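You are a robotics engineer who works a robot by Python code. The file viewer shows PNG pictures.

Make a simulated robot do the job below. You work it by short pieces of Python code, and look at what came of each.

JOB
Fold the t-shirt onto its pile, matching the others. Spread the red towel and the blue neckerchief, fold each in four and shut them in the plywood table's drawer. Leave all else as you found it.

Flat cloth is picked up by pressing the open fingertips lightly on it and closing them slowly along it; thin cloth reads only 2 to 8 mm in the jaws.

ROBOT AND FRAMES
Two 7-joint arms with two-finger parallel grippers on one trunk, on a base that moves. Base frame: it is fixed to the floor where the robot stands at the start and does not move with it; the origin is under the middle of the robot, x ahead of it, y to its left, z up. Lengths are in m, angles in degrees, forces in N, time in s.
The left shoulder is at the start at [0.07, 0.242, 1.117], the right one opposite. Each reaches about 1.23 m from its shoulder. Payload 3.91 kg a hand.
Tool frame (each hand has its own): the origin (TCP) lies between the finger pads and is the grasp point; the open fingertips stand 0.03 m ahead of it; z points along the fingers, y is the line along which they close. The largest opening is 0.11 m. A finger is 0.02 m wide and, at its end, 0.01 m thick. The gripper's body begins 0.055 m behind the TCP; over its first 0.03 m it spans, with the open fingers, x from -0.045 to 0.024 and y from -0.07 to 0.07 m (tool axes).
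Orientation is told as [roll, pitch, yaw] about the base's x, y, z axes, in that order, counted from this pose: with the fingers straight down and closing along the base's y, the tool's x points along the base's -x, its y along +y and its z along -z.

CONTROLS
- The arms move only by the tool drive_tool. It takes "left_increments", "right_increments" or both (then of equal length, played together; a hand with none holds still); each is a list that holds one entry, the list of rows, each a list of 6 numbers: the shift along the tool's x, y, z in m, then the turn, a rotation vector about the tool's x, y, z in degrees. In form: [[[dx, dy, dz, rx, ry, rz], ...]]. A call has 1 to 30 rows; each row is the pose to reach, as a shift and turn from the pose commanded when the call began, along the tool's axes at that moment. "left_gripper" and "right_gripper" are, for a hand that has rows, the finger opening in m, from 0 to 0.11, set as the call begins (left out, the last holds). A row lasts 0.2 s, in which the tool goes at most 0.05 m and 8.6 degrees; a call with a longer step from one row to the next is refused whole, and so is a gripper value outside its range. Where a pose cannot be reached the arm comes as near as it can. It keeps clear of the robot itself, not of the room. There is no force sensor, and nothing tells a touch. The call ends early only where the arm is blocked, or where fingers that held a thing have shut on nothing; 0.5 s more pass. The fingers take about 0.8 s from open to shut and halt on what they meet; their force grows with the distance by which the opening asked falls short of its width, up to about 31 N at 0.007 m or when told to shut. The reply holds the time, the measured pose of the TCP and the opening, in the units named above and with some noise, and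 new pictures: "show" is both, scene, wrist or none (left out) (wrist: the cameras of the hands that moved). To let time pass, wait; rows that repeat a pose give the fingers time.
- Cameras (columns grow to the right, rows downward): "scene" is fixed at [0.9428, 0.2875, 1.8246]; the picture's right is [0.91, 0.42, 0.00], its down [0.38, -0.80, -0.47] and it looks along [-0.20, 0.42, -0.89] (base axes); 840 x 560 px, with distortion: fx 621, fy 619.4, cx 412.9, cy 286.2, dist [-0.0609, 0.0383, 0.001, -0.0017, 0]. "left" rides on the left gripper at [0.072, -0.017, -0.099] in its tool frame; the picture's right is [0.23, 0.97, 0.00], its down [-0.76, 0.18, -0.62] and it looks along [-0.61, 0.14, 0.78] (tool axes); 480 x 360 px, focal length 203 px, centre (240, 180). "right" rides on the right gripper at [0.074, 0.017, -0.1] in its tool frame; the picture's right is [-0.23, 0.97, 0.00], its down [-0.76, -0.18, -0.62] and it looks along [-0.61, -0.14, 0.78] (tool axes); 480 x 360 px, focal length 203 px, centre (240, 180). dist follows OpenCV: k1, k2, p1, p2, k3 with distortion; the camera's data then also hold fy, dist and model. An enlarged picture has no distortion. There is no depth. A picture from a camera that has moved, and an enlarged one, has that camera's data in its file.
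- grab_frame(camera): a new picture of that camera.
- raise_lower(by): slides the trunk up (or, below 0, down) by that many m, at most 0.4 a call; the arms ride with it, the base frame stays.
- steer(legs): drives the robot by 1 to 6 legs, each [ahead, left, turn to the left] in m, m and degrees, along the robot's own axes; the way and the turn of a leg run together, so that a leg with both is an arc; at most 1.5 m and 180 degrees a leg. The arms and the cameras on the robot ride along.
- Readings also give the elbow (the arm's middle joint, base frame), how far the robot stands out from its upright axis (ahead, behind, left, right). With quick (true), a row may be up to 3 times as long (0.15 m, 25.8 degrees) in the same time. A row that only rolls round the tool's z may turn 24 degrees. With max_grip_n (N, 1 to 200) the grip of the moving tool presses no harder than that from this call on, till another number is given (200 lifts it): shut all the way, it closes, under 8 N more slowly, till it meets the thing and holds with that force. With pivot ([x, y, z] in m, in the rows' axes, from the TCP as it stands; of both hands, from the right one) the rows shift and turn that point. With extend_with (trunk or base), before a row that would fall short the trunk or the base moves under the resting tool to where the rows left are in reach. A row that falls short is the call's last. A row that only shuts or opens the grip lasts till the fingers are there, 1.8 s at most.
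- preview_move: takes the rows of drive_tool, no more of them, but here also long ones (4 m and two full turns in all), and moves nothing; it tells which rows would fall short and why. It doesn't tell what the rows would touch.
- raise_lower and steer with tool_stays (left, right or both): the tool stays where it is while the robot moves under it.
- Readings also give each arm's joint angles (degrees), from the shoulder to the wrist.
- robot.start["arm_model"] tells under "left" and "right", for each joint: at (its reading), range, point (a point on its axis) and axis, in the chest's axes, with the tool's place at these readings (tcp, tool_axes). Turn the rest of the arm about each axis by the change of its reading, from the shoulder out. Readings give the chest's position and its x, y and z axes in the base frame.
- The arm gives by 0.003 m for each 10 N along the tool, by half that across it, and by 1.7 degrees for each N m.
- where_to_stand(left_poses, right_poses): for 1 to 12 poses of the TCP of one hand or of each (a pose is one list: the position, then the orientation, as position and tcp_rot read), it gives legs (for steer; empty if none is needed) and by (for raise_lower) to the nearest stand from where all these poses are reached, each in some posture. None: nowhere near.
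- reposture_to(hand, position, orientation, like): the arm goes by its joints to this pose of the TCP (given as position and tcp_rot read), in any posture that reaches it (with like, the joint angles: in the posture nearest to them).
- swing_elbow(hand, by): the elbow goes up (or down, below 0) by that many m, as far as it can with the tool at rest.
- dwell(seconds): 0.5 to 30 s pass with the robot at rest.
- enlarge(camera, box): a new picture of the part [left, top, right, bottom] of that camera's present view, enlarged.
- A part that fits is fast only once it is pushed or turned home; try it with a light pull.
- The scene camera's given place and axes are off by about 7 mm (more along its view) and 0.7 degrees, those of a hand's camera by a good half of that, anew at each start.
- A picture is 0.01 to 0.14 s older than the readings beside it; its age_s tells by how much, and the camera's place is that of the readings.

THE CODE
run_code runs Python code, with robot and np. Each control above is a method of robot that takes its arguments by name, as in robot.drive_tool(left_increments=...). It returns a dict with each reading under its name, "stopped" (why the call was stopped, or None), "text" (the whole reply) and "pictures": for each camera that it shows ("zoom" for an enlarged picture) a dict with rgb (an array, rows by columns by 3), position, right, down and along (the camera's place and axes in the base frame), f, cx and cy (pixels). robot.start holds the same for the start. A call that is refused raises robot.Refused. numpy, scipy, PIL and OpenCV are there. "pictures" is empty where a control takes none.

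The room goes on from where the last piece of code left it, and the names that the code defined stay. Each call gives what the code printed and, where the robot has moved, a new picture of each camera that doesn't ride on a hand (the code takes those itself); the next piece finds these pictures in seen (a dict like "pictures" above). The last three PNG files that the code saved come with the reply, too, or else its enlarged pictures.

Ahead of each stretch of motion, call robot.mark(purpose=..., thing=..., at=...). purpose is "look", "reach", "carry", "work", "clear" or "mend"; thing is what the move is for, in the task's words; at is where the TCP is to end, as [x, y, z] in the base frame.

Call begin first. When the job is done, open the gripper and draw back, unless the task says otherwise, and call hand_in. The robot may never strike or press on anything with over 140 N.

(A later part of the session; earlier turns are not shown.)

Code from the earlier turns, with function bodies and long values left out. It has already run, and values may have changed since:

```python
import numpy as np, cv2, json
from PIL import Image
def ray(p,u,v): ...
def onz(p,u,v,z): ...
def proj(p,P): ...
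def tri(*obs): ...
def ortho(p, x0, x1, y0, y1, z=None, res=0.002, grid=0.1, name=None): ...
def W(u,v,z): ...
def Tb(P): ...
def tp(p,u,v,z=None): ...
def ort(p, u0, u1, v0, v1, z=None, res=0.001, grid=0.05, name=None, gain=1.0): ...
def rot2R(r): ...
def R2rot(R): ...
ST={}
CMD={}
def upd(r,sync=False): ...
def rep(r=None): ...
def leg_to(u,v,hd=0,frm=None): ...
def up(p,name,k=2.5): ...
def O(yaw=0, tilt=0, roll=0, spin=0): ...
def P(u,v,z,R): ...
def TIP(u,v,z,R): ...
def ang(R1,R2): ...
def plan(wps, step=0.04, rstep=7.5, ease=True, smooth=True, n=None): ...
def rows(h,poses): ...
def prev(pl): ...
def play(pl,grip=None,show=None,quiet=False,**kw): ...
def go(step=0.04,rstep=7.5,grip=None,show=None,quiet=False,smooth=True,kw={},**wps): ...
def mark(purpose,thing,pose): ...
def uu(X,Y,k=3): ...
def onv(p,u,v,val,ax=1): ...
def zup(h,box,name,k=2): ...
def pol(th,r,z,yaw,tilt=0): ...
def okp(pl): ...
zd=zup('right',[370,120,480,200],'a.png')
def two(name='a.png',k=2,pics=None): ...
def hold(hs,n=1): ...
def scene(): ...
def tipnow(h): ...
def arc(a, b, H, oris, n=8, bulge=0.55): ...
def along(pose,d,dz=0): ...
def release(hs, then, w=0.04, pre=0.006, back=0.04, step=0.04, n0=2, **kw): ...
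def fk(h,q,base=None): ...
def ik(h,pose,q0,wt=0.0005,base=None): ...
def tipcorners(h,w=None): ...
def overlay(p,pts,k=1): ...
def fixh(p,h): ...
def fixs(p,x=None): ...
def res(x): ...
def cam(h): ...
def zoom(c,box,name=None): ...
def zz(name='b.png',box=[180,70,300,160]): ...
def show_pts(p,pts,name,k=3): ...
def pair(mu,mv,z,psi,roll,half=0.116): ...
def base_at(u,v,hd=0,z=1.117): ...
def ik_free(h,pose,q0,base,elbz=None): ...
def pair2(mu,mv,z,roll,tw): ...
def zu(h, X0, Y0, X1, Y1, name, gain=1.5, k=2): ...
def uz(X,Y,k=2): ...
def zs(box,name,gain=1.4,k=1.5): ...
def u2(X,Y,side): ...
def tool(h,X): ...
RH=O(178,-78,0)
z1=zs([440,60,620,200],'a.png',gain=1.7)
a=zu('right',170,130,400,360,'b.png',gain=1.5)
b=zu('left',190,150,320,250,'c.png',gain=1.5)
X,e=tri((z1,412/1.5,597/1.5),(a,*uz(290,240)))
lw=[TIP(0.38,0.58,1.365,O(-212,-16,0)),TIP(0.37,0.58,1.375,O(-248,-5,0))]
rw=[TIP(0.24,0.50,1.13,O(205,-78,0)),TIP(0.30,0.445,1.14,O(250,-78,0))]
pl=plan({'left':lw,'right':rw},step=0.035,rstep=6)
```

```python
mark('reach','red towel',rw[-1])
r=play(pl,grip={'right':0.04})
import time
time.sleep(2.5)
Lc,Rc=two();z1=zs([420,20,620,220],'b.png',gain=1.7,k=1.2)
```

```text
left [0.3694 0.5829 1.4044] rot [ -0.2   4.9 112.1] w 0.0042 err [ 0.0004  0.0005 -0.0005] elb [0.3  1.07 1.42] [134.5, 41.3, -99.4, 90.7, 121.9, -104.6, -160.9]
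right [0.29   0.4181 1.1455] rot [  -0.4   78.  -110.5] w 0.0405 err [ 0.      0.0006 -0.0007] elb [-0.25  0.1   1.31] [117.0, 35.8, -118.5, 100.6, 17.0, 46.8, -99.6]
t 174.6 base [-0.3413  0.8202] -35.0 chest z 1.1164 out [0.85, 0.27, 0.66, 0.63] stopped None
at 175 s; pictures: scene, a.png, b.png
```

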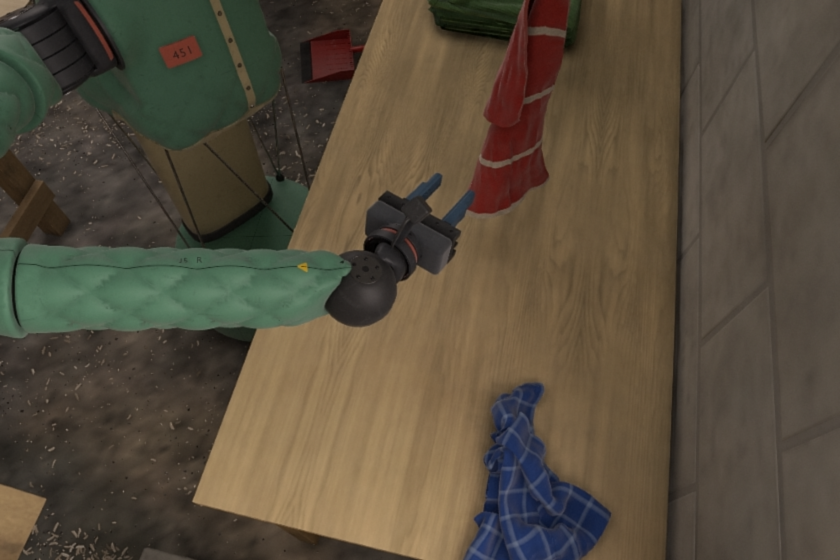

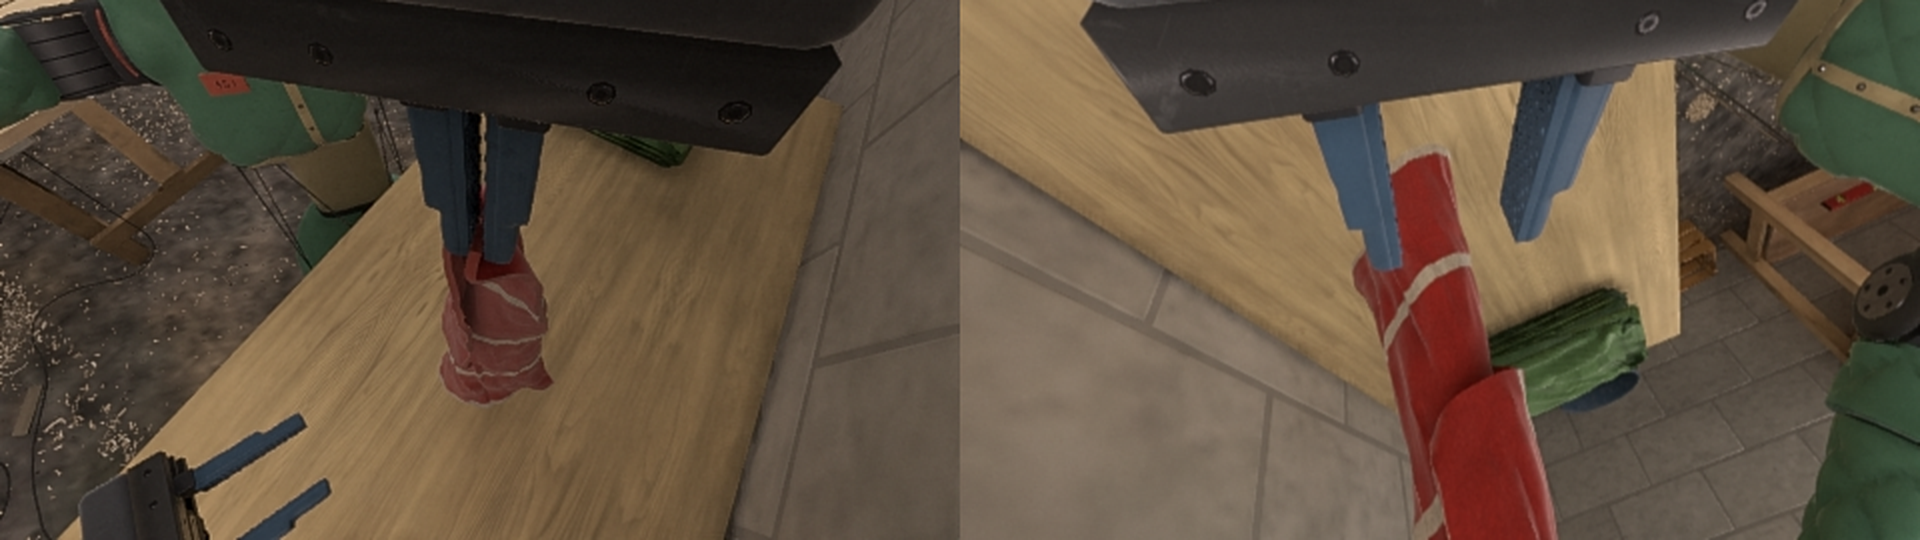

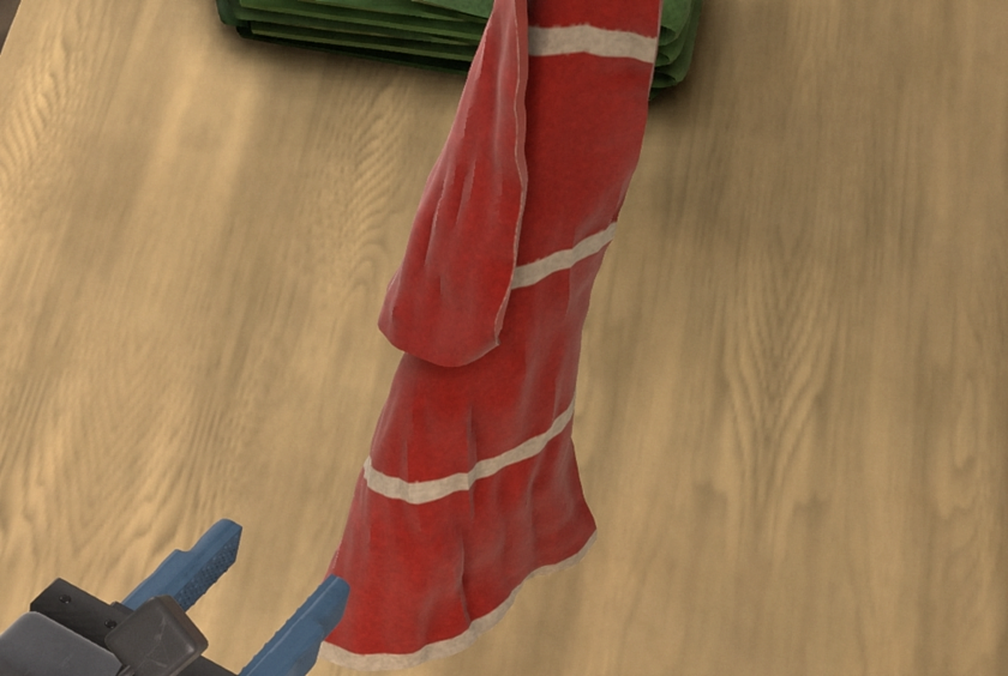

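```python
time.sleep(2.0)
a=zu('right',190,245,320,345,'a.png',gain=1.3);z1=zs([460,60,580,140],'b.png',gain=1.7,k=1.2);b=zu('left',195,195,295,300,'c.png',gain=1.5)
```

```text
at 175 s; pictures: a.png, b.png, c.png
```

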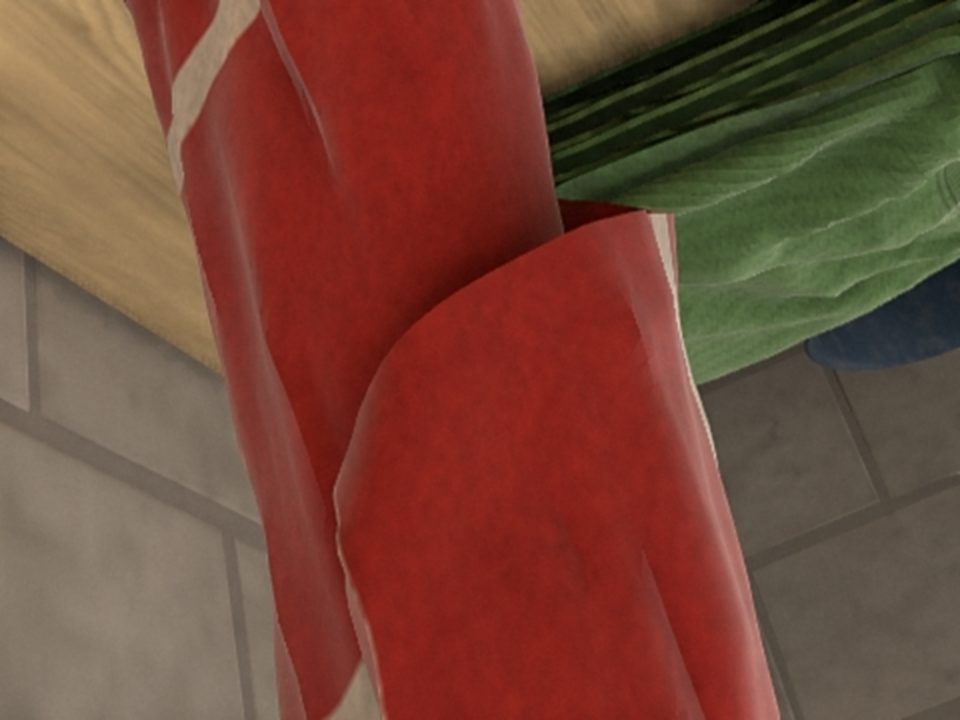

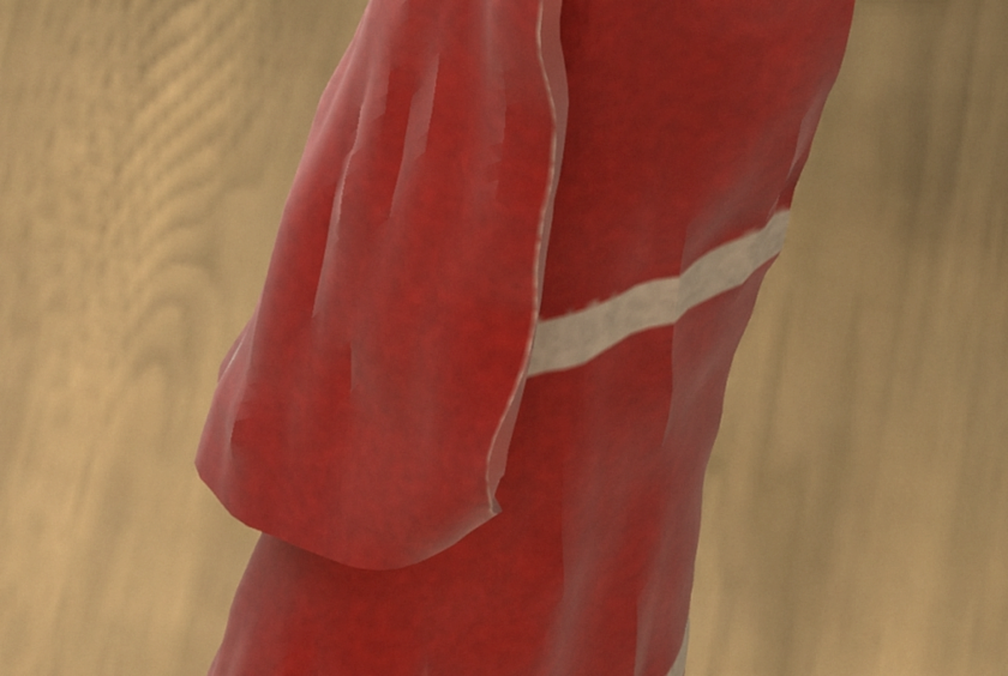

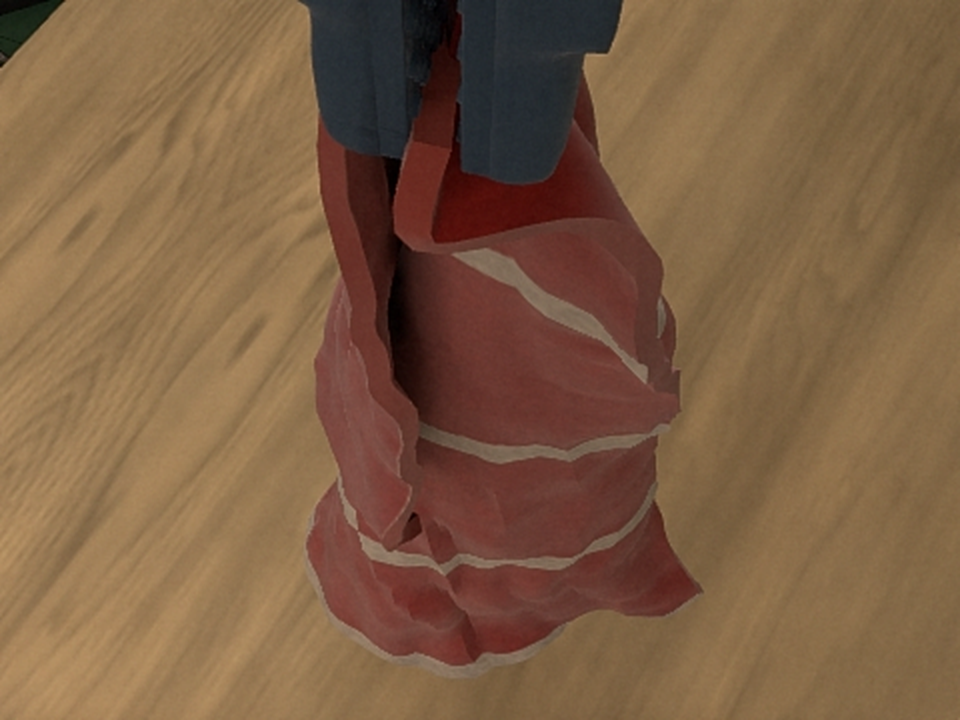

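```python
k=1.2
X,e=tri((z1,497/k,513/k),(a,*uz(335,492)),(b,*uz(392,545)));print('B',Tb(X),e)
X,e=tri((z1,497/k,513/k),(a,*uz(335,492)));print('B',Tb(X),e)
X,e=tri((z1,497/k,513/k),(b,*uz(392,545)));print('B',Tb(X),e)
X,e=tri((z1,530/k,350/k),(a,*uz(355,680)));print('stripe2 on body behind flap',Tb(X),e)
X,e=tri((z1,785/k,230/k),(b,*uz(665,428)));print('stripe2 end',Tb(X),e)
X,e=tri((z1,680/k,300/k),(b,*uz(565,452)));print('stripe2 mid',Tb(X),e)
X,e=tri((z1,197/k,465/k),(a,*uz(660,212)));print('flap low',Tb(X),e)
X,e=tri((z1,380/k,568/k),(a,*uz(430,310)));print('flap mid',Tb(X),e)
```

```text
B [0.3672 0.5595 1.1657] [0.0025, 0.0016, 0.0021]
B [0.3693 0.5647 1.1625] [0.0004, 0.0004]
B [0.3674 0.5581 1.1702] [0.0016, 0.0016]
stripe2 on body behind flap [0.3723 0.5779 1.1839] [0.0044, 0.0044]
stripe2 end [0.4047 0.6085 1.1939] [0.0016, 0.0016]
stripe2 mid [0.3897 0.5927 1.1901] [0.0018, 0.0018]
flap low [0.3143 0.5955 1.1302] [0.0008, 0.0008]
flap mid [0.3507 0.5683 1.1417] [0.0006, 0.0006]
at 175 s; pictures: none, as the robot has not moved
```

```python
RH=O(308,-65,0)
lw=[TIP(0.27,0.595,1.375,O(-259,-2,0)),TIP(0.18,0.60,1.375,O(-269,0,0))]
rw=[TIP(0.275,0.465,1.17,O(280,-72,0)),TIP(0.225,0.515,1.205,RH)]
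pl=plan({'left':lw,'right':rw},step=0.018,rstep=5)
if okp(pl):
    mark('reach','red towel',rw[-1])
    r=play(pl,grip={'right':0.03})
    time.sleep(3.0)
    Lc,Rc=two();z1=zs([340,0,540,200],'b.png',gain=1.7,k=1.2)
```

```text
PREVIEW 13 rows: every row is in reach
left [0.18   0.6009 1.4048] rot [ 0.1 -0.2 91.1] w 0.0042 err [-0.      0.0009 -0.0002] elb [0.28 1.07 1.44] [138.0, 39.9, -92.5, 106.4, 133.9, -105.6, -162.0]
right [0.2409 0.4946 1.2179] rot [  0.1  65.  -51.9] w 0.0305 err [-0.0009  0.001   0.0002] elb [-0.13  0.2   1.37] [120.5, 19.3, -113.8, 86.2, 2.1, 98.8, -105.2]
t 178.7 base [-0.3414  0.8203] -35.0 chest z 1.1164 out [0.89, 0.27, 0.64, 0.48] stopped None
at 184 s; pictures: scene, a.png, b.png
```

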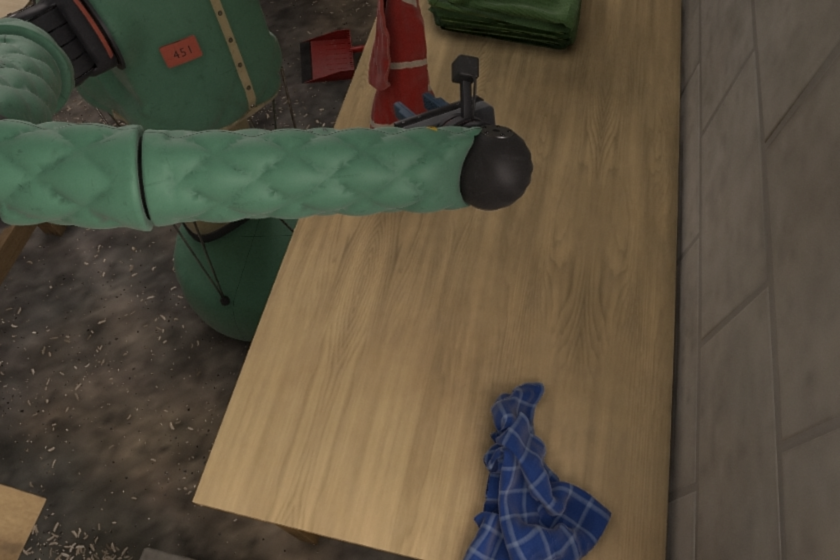

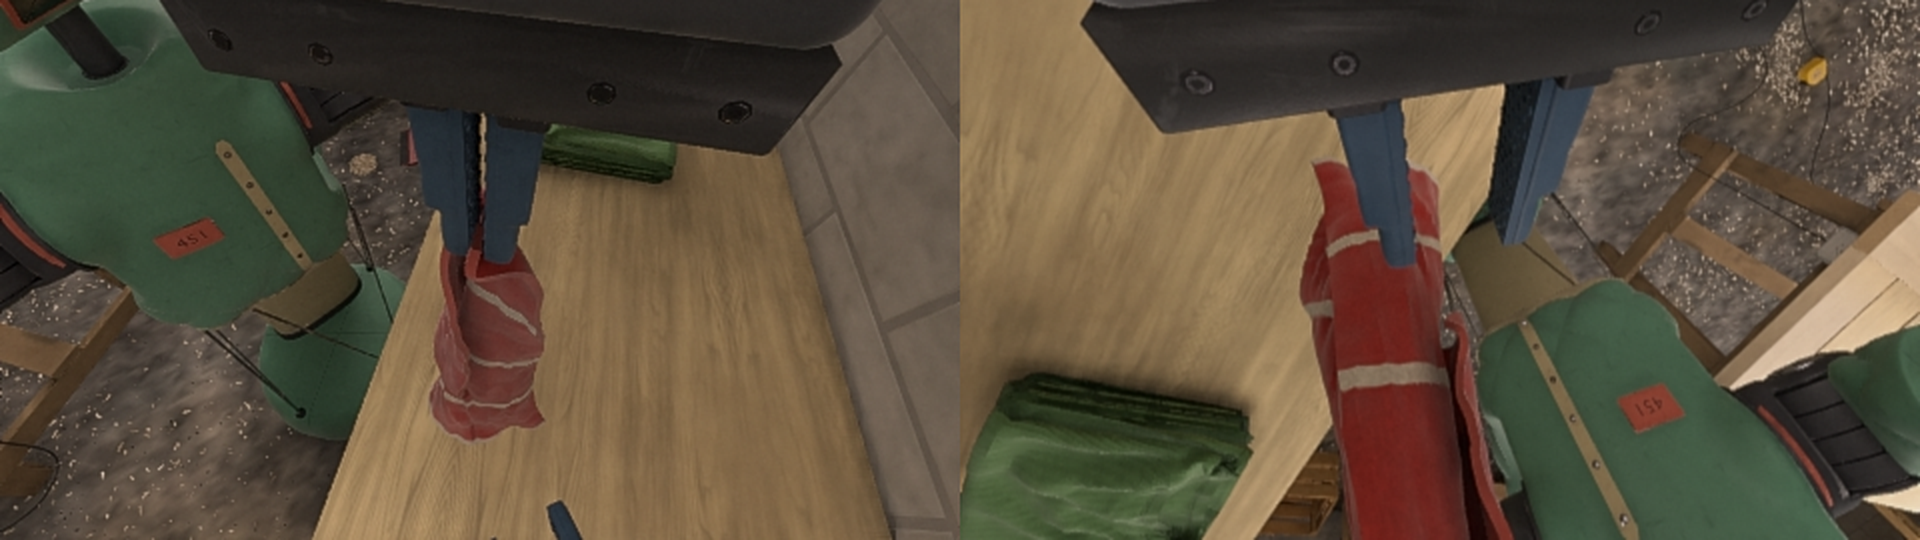

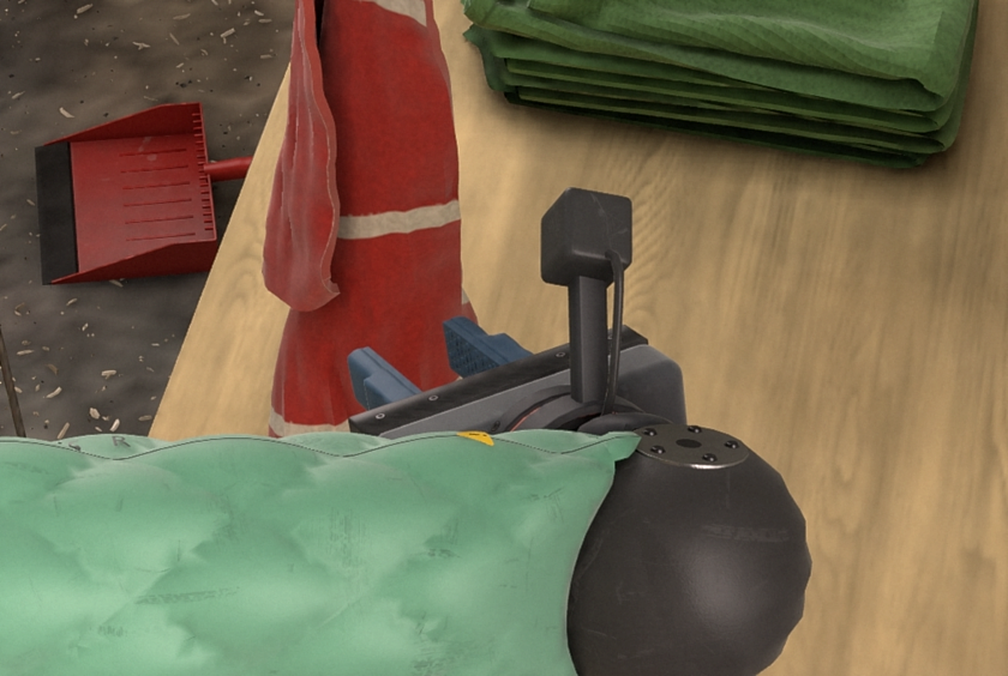

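```python
a=zu('right',200,230,300,330,'a.png',gain=1.3);z1=zs([360,40,450,100],'b.png',gain=1.7,k=1.2);b=zu('left',195,215,295,315,'c.png',gain=1.5)
```

```text
at 186 s; pictures: a.png, b.png, c.png
```

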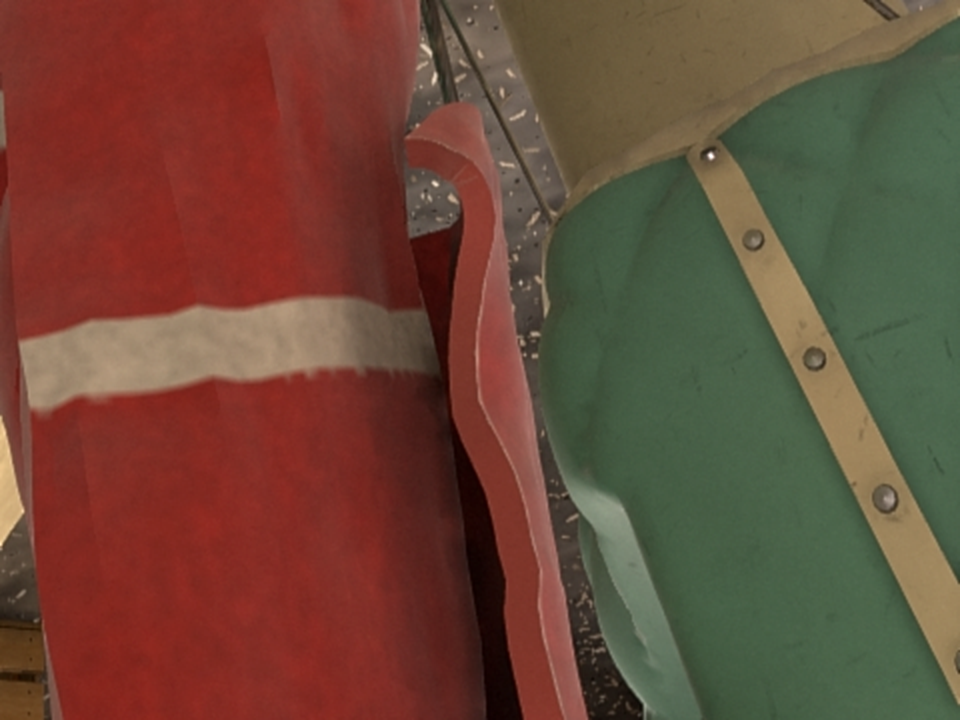

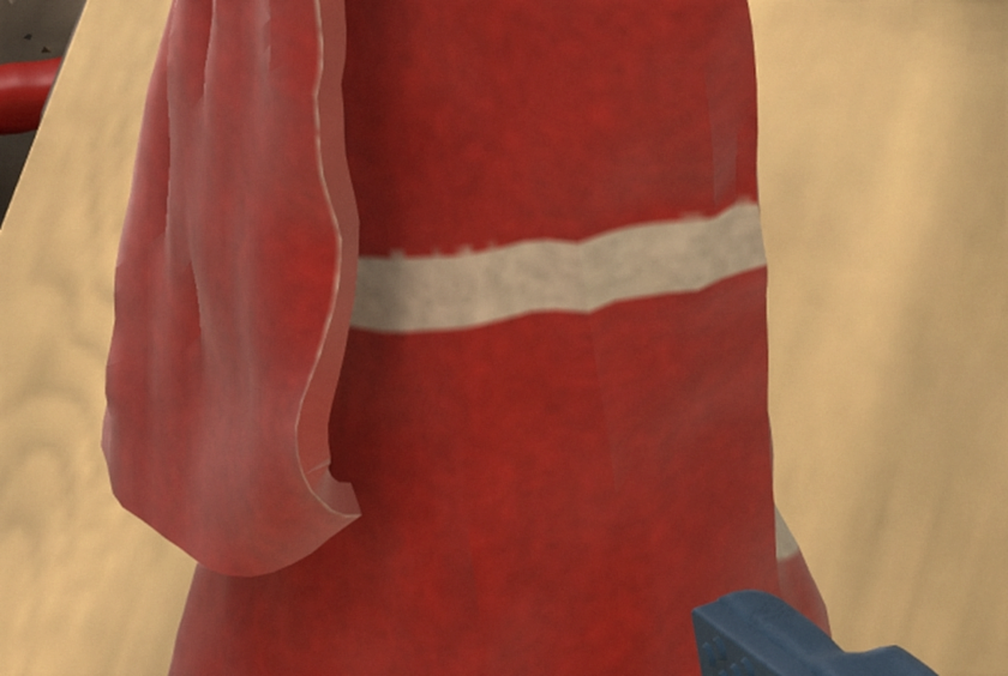

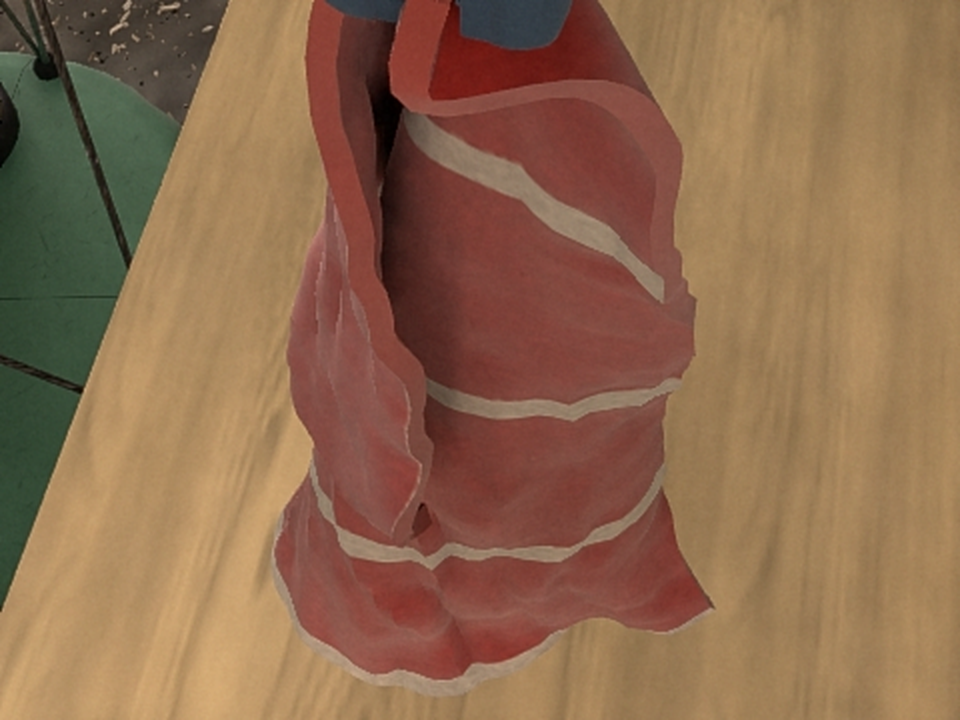

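```python
k=1.2
for n,o in dict(tip=[(z1,360/k,516/k),(a,*uz(407,140))],knee=[(z1,305/k,474/k),(a,*uz(478,168))],edge=[(z1,340/k,237/k),(a,*uz(478,400))],kink=[(z1,585/k,312/k),(a,*uz(198,305))],send=[(z1,767/k,265/k),(a,*uz(20,342))],s2=[(z1,395/k,332/k),(a,*uz(335,297))]).items():
    X,e=tri(*o);print(n,Tb(X),e,tool('right',X))
```

```text
tip [0.1803 0.5822 1.1679] [0.0012, 0.0012] [-0.0004  0.0062  0.1175]
knee [0.1752 0.5751 1.1794] [0.002, 0.002] [ 0.009  -0.0022  0.1104]
edge [0.1777 0.5853 1.2092] [0.002, 0.002] [0.0388 0.0061 0.1037]
kink [0.2046 0.6051 1.1859] [0.0016, 0.0016] [0.0172 0.0395 0.1127]
send [0.2263 0.6142 1.1902] [0.0016, 0.0016] [0.0185 0.0622 0.1053]
s2 [0.1781 0.6092 1.1736] [0.0014, 0.0014] [0.0143 0.0211 0.1356]
at 186 s; pictures: none, as the robot has not moved
```

```python
def rel(h,d,meas=True):
    p=np.array(ST[h+'_position']) if meas else CMD[h][0];R=CMD[h][1];return (p+R@np.array(d,float),R)
w1=rel('right',[0.017,-0.002,0.055]);w2=rel('right',[0.017,-0.002,0.098])
mark('reach','red towel',w2)
r=go(step=0.02,right=[w1,w2],grip={'right':0.027})
a=zu('right',190,160,300,260,'a.png',gain=1.3);z1=zs([360,40,450,100],'b.png',gain=1.7,k=1.2);b=zu('left',195,235,295,335,'c.png',gain=1.5)
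```

```text
left [0.1804 0.6005 1.4046] rot [ 0.1 -0.2 91.1] w 0.0042 err [ 0.0004  0.0005 -0.0004] elb [0.28 1.07 1.44] [138.0, 39.9, -92.6, 106.3, 133.9, -105.6, -162.0]
right [0.1792 0.5691 1.192 ] rot [ -0.1  65.1 -52. ] w 0.0265 err [-0.001   0.0001  0.0001] elb [-0.15  0.19  1.38] [122.3, 20.8, -113.1, 99.5, 3.1, 87.6, -104.3]
t 187.5 base [-0.3414  0.8203] -35.0 chest z 1.1161 out [0.8, 0.27, 0.64, 0.49] stopped None
at 190 s; pictures: scene, a.png, b.png, c.png
```

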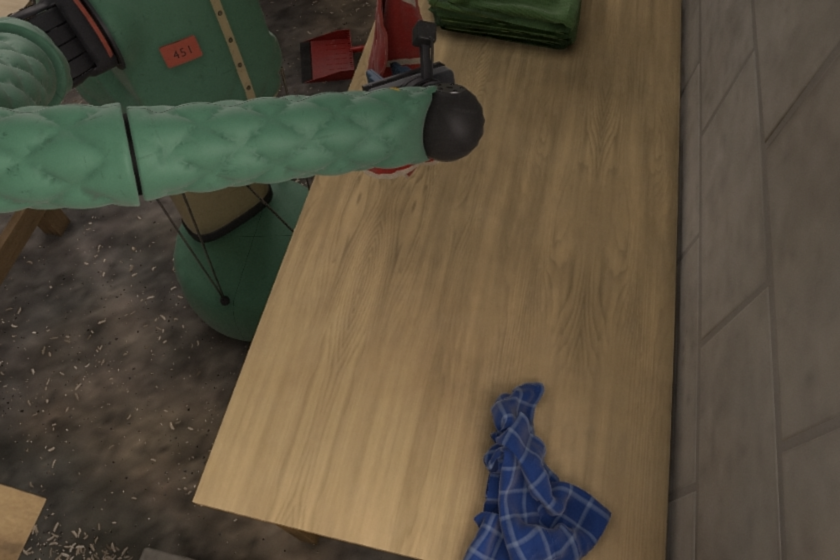

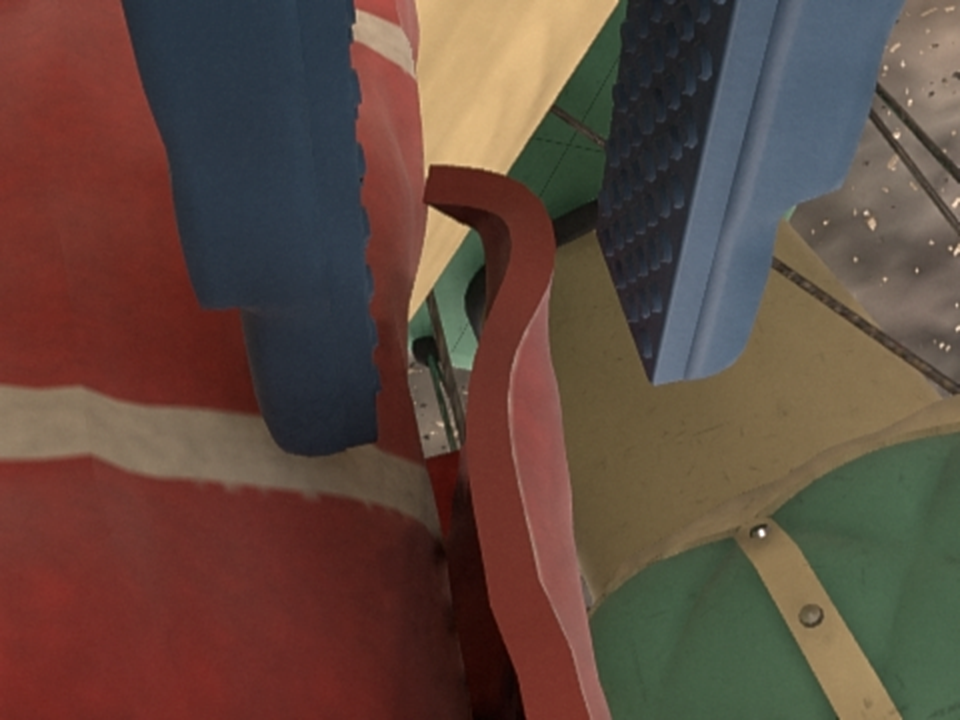

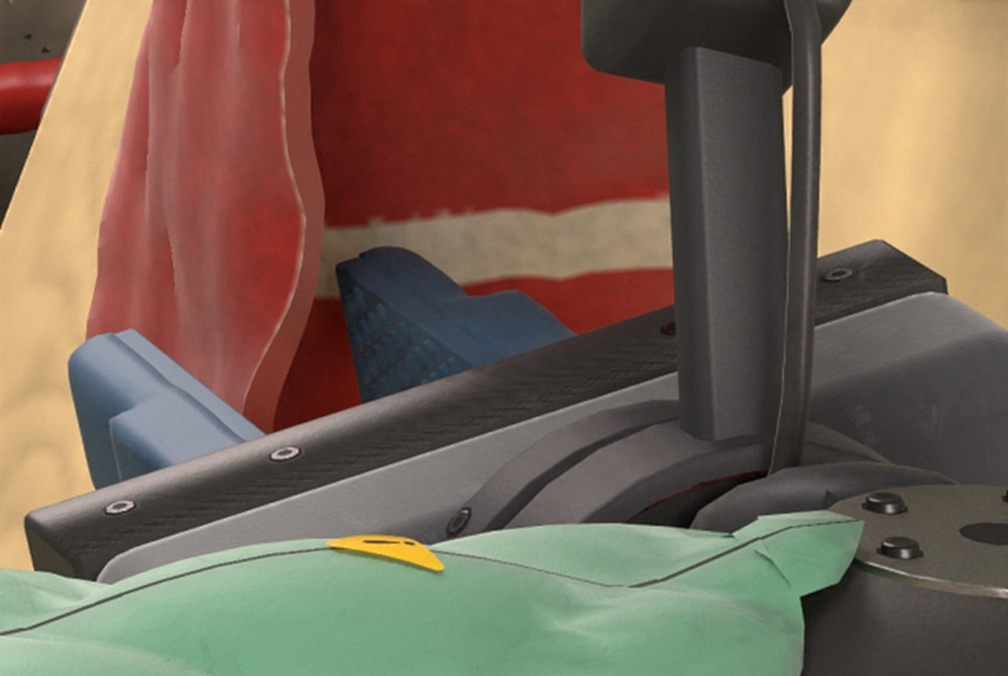

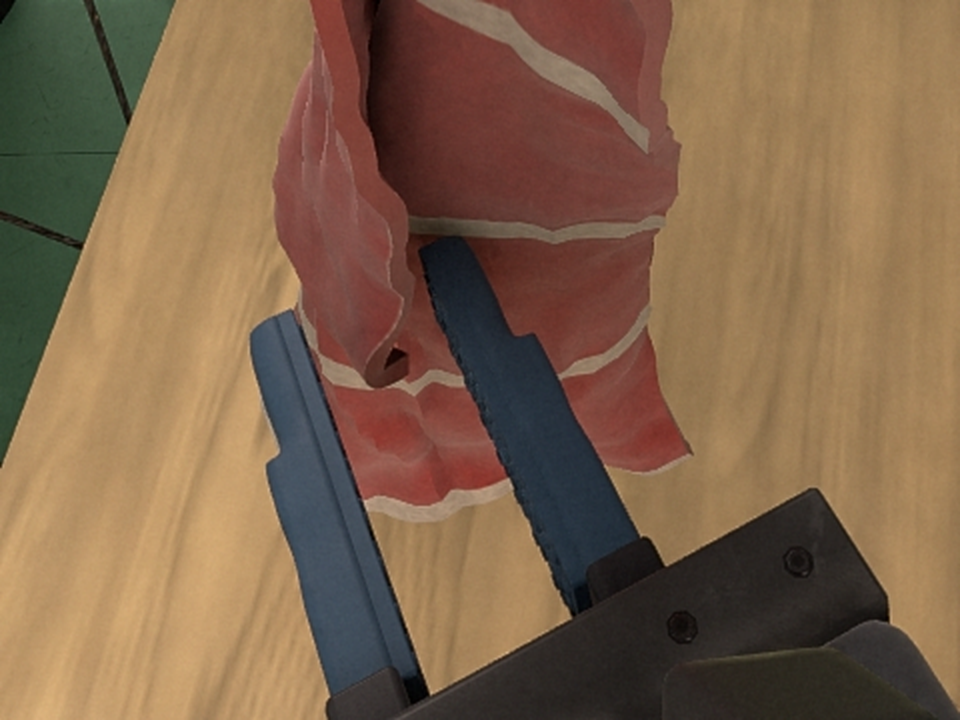

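```python
mark('work','red towel',TIP(0.155,0.74,1.31,O(180)))
r=play(hold(['right']),grip=0.0,max_grip_n=22)
if 0.001<ST['right_gripper_width']<0.006:
    rw=[TIP(0.135,0.565,1.20,O(272,-58)),TIP(0.115,0.60,1.25,O(232,-42)),TIP(0.135,0.68,1.295,O(197,-22)),TIP(0.158,0.76,1.31,O(180,-8))]
    lw=[TIP(0.215,0.615,1.37,O(-250)),TIP(0.28,0.65,1.355,O(-222)),TIP(0.35,0.705,1.325,O(-195)),TIP(0.392,0.76,1.31,O(-180,4))]
    pl=plan({'left':lw,'right':rw},step=0.035)
    if okp(pl):
        r=play(pl)
        time.sleep(1.5)
        Lc,Rc=two();z1=zs([340,0,640,240],'b.png',gain=1.5,k=1.2)
```

```text
left [0.1802 0.6006 1.4047] rot [ 0.1 -0.2 91.1] w 0.0042 err [ 0.0002  0.0006 -0.0003] elb [0.28 1.07 1.44] [138.0, 39.9, -92.6, 106.3, 133.9, -105.6, -162.0]
right [0.1791 0.5695 1.1916] rot [  0.   65.1 -51.9] w 0.0031 err [-0.0011  0.0005 -0.0003] elb [-0.15  0.19  1.38] [122.2, 20.8, -113.0, 99.5, 3.0, 87.6, -104.3]
t 191.4 base [-0.3414  0.8203] -35.0 chest z 1.1161 out [0.8, 0.27, 0.64, 0.49] stopped None
PREVIEW 20 rows: every row is in reach
left [0.3932 0.7609 1.34  ] rot [ -0.2  -4.1 179.9] w 0.0041 err [-0.0009  0.0009  0.0001] elb [0.26 1.22 1.38] [146.0, 56.5, -116.0, 101.6, 126.8, -107.0, -101.1]
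right [0.1538 0.7609 1.3397] rot [  0.4   8.  179.9] w 0.0029 err [-0.0001  0.0009 -0.    ] elb [-0.27  0.46  1.62] [160.3, 5.1, -109.2, 103.5, -27.2, 69.5, 42.0]
t 196.5 base [-0.3414  0.8203] -35.0 chest z 1.1165 out [0.71, 0.27, 0.78, 0.33] stopped None
at 200 s; pictures: scene, a.png, b.png
```

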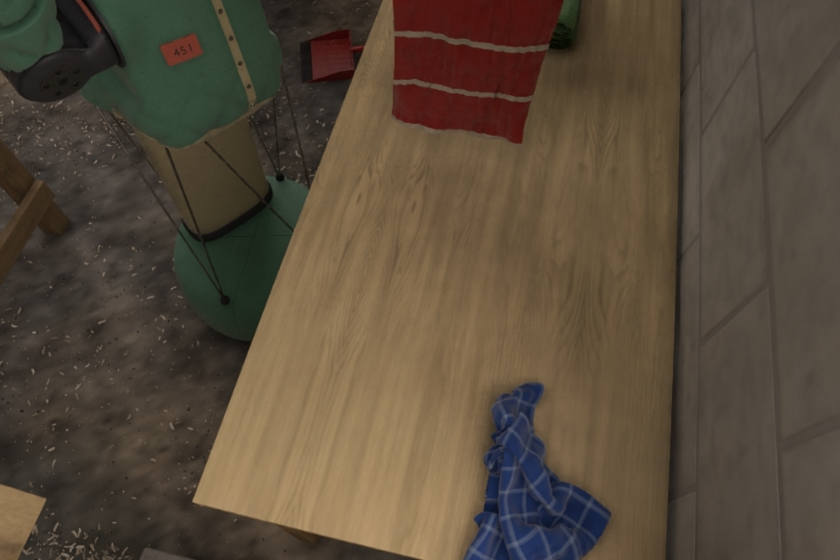

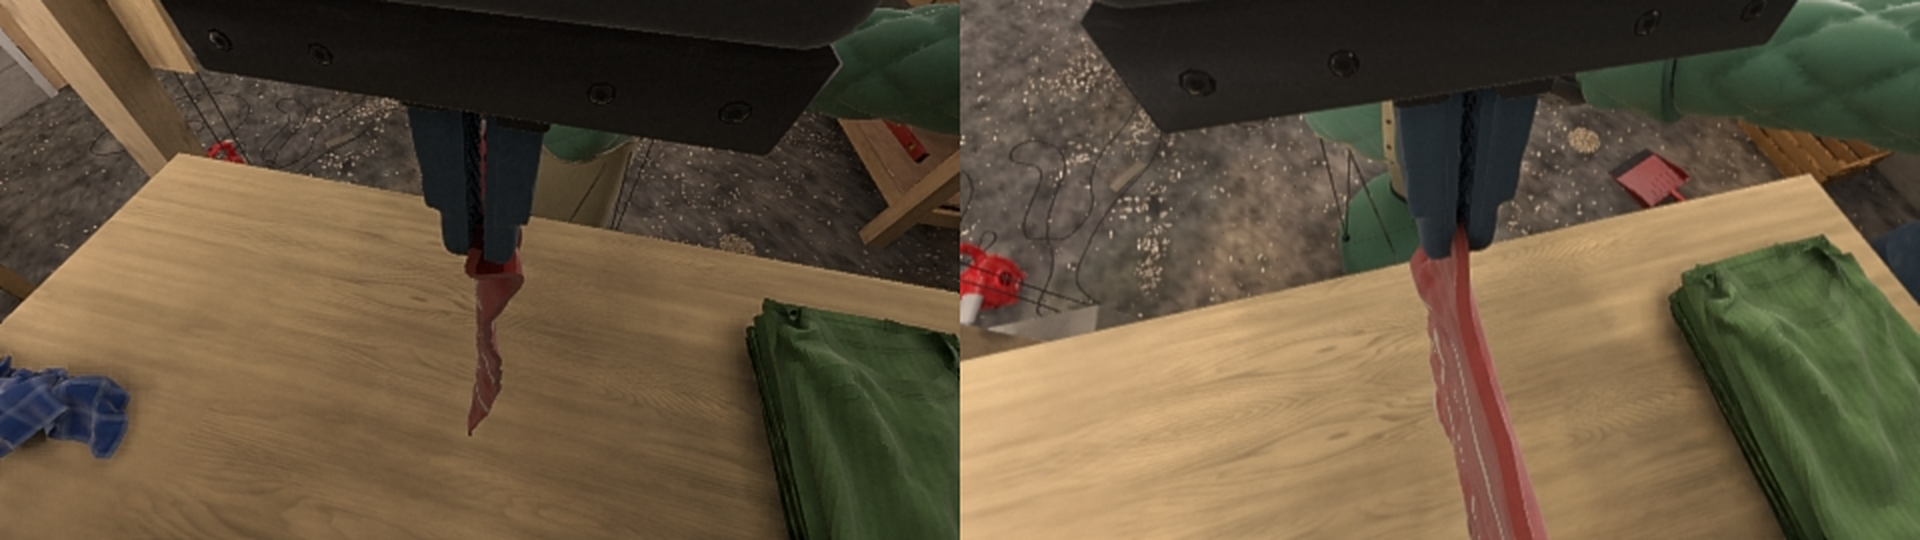

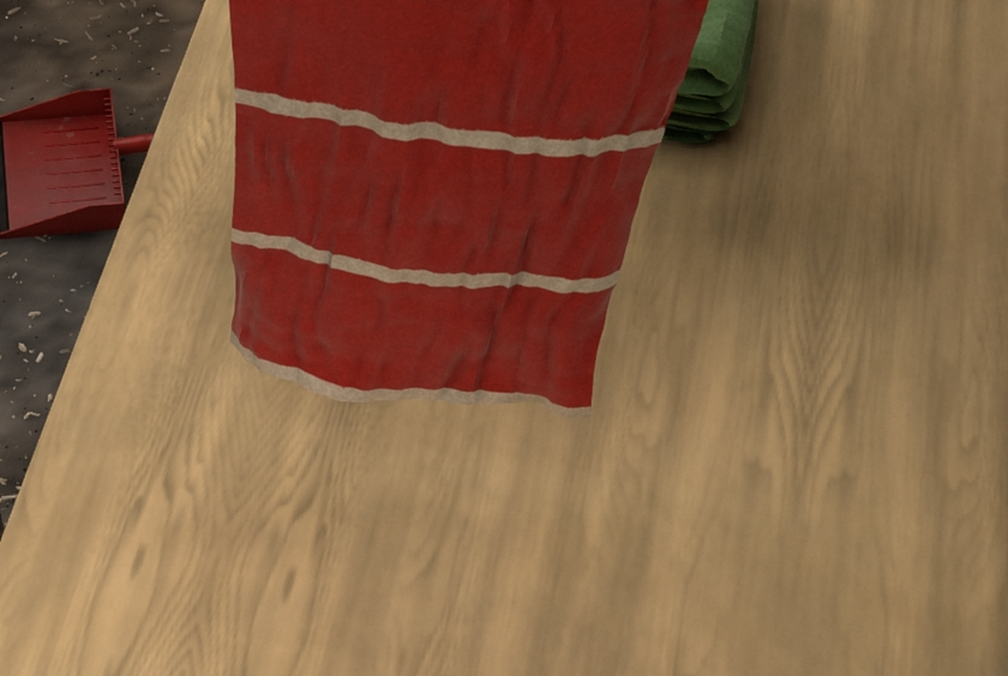

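```python
k=1.2
for q in [(232,340),(592,414),(350,402)]: print(onv(z1,q[0]/k,q[1]/k,0.76))
X,e=tri((z1,592/k,414/k),(Lc,*u2(470,436,'l')));print(Tb(X),e)
def tw(v,z,ro,uL=0.392,uR=0.157): return TIP(uL,v,z,O(-180,0,ro)),TIP(uR,v,z,O(180,-4,ro))
prof=[(0.90,1.29,0),(0.975,1.27,-4),(0.95,1.225,-10),(0.84,1.12,-18),(0.70,0.99,-26),(0.58,0.885,-33),(0.52,0.845,-36)]
ws=[tw(*p) for p in prof]
pl=plan({'left':[w[0] for w in ws],'right':[w[1] for w in ws]},step=0.03);prev(pl);
```

```text
[0.1293 0.76   0.9062]
[0.3873 0.76   0.8969]
[0.2161 0.76   0.8643]
[0.386  0.7551 0.9028] [0.0012, 0.0012]
PREVIEW 30 rows: left hand would fall short: row 7, 8, 9 (row 7: joint 1, 6 at its end (1 is at the shoulder); short by 0.004 m and 0.0 degrees; another posture of the arm reaches the last pose; with extend_with the robot looks for a place from which the rows are in reach)
at 201 s; pictures: scene
```

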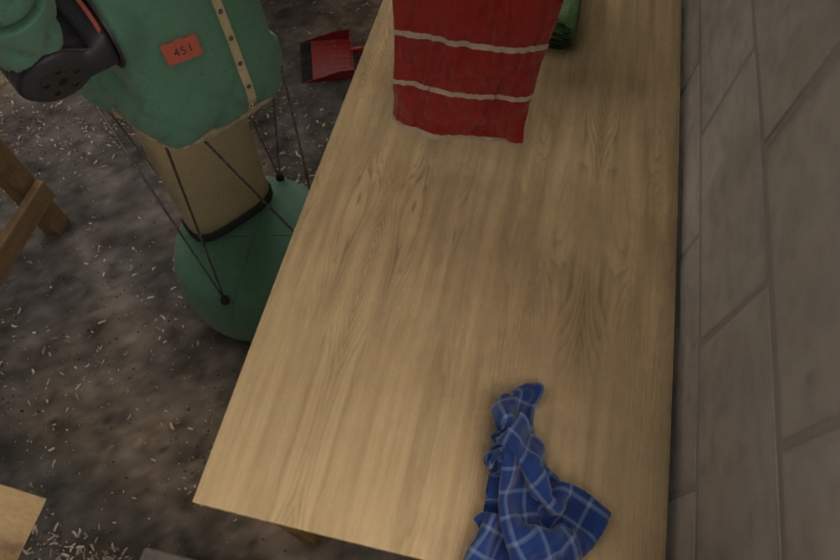

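```python
prof=[(0.83,1.275,0),(0.875,1.24,-3),(0.85,1.20,-8),(0.74,1.105,-16),(0.61,0.99,-25),(0.50,0.888,-32),(0.445,0.842,-36)]
ws=[tw(*p) for p in prof]
pl=plan({'left':[w[0] for w in ws],'right':[w[1] for w in ws]},step=0.03)
if okp(pl):
    mark('work','red towel',ws[-1][0])
    r=play(pl)
    Lc,Rc=two();S2=scene();ort(S2,-0.1,0.8,0.2,1.1,z=0.824,res=0.001,name='o.png',gain=1.2);
```

```text
PREVIEW 26 rows: every row is in reach
left [0.39   0.4269 0.8665] rot [ -35.8    0.1 -179.7] w 0.0041 err [-0.002  -0.0004  0.0002] elb [0.34 0.77 1.25] [107.0, 14.9, -127.2, 80.4, 113.4, -97.7, -90.4]
right [0.1543 0.4257 0.8673] rot [-36.1   4.1 179.6] w 0.0028 err [-0.001  -0.0017  0.0011] elb [-0.25  0.08  1.25] [110.1, 37.5, -125.1, 115.4, -46.1, 43.6, 11.9]
t 206.6 base [-0.3414  0.8203] -35.0 chest z 1.1155 out [0.95, 0.27, 0.45, 0.64] stopped None
at 207 s; pictures: scene, a.png, o.png
```

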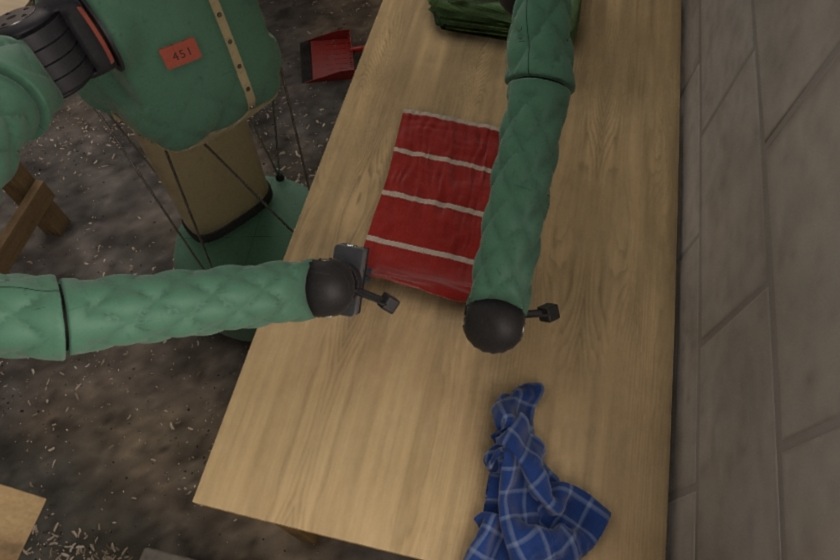

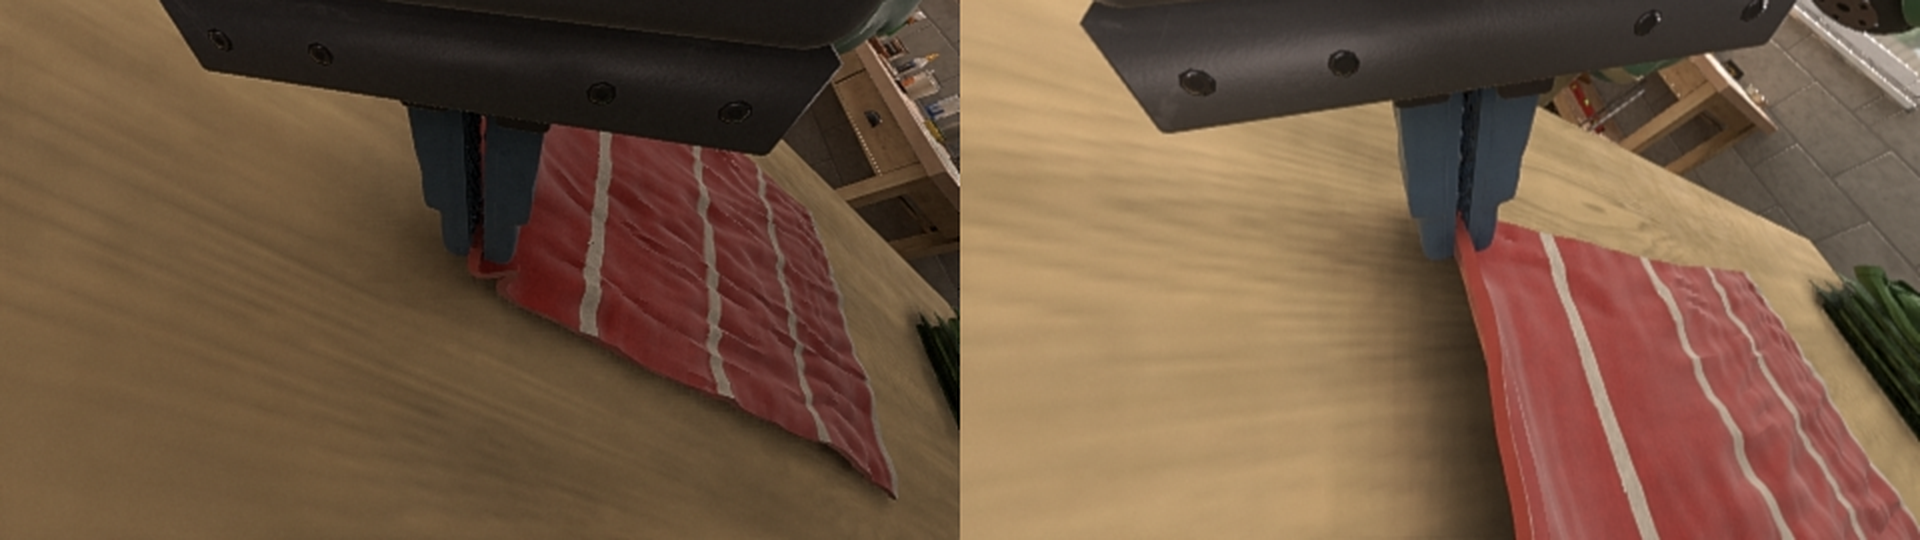

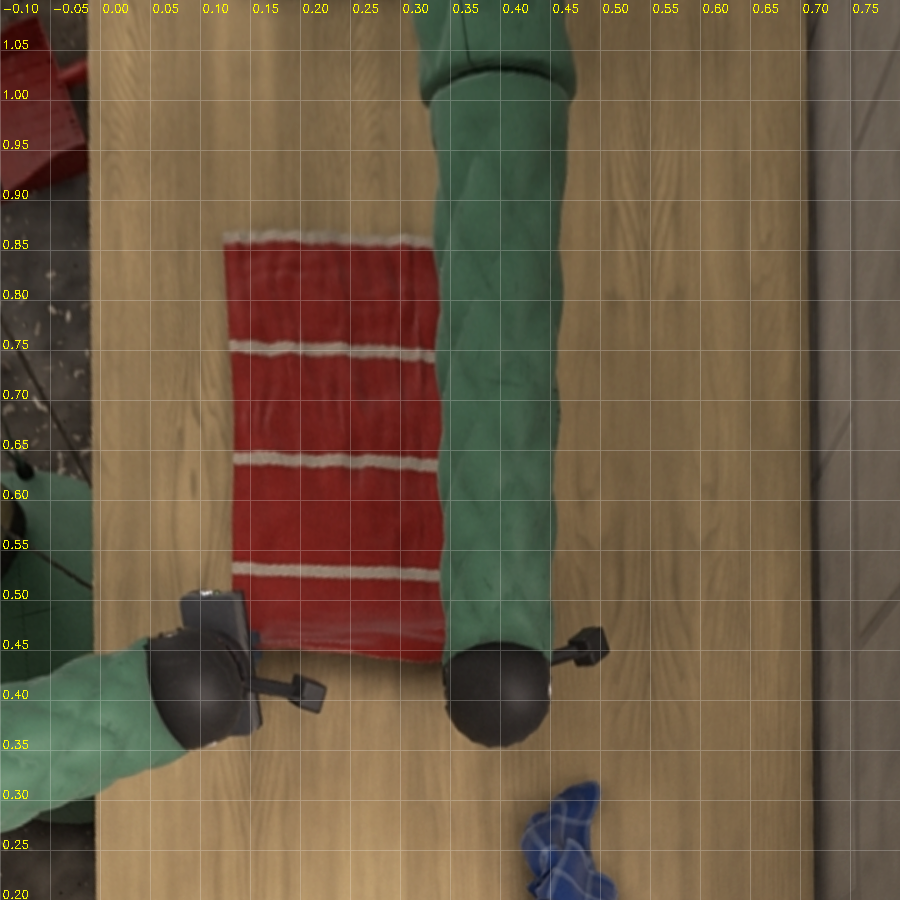

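```python
a=zu('left',400,85,480,225,'a.png',gain=1.8);b=zu('right',280,85,480,200,'b.png',gain=1.4)
Image.fromarray(np.clip(np.rot90(zd['rgb'],2)*1.6,0,255).astype(np.uint8)).resize((1440,1080),Image.BICUBIC).save('c.png')
```

```text
at 207 s; pictures: a.png, b.png, c.png
```

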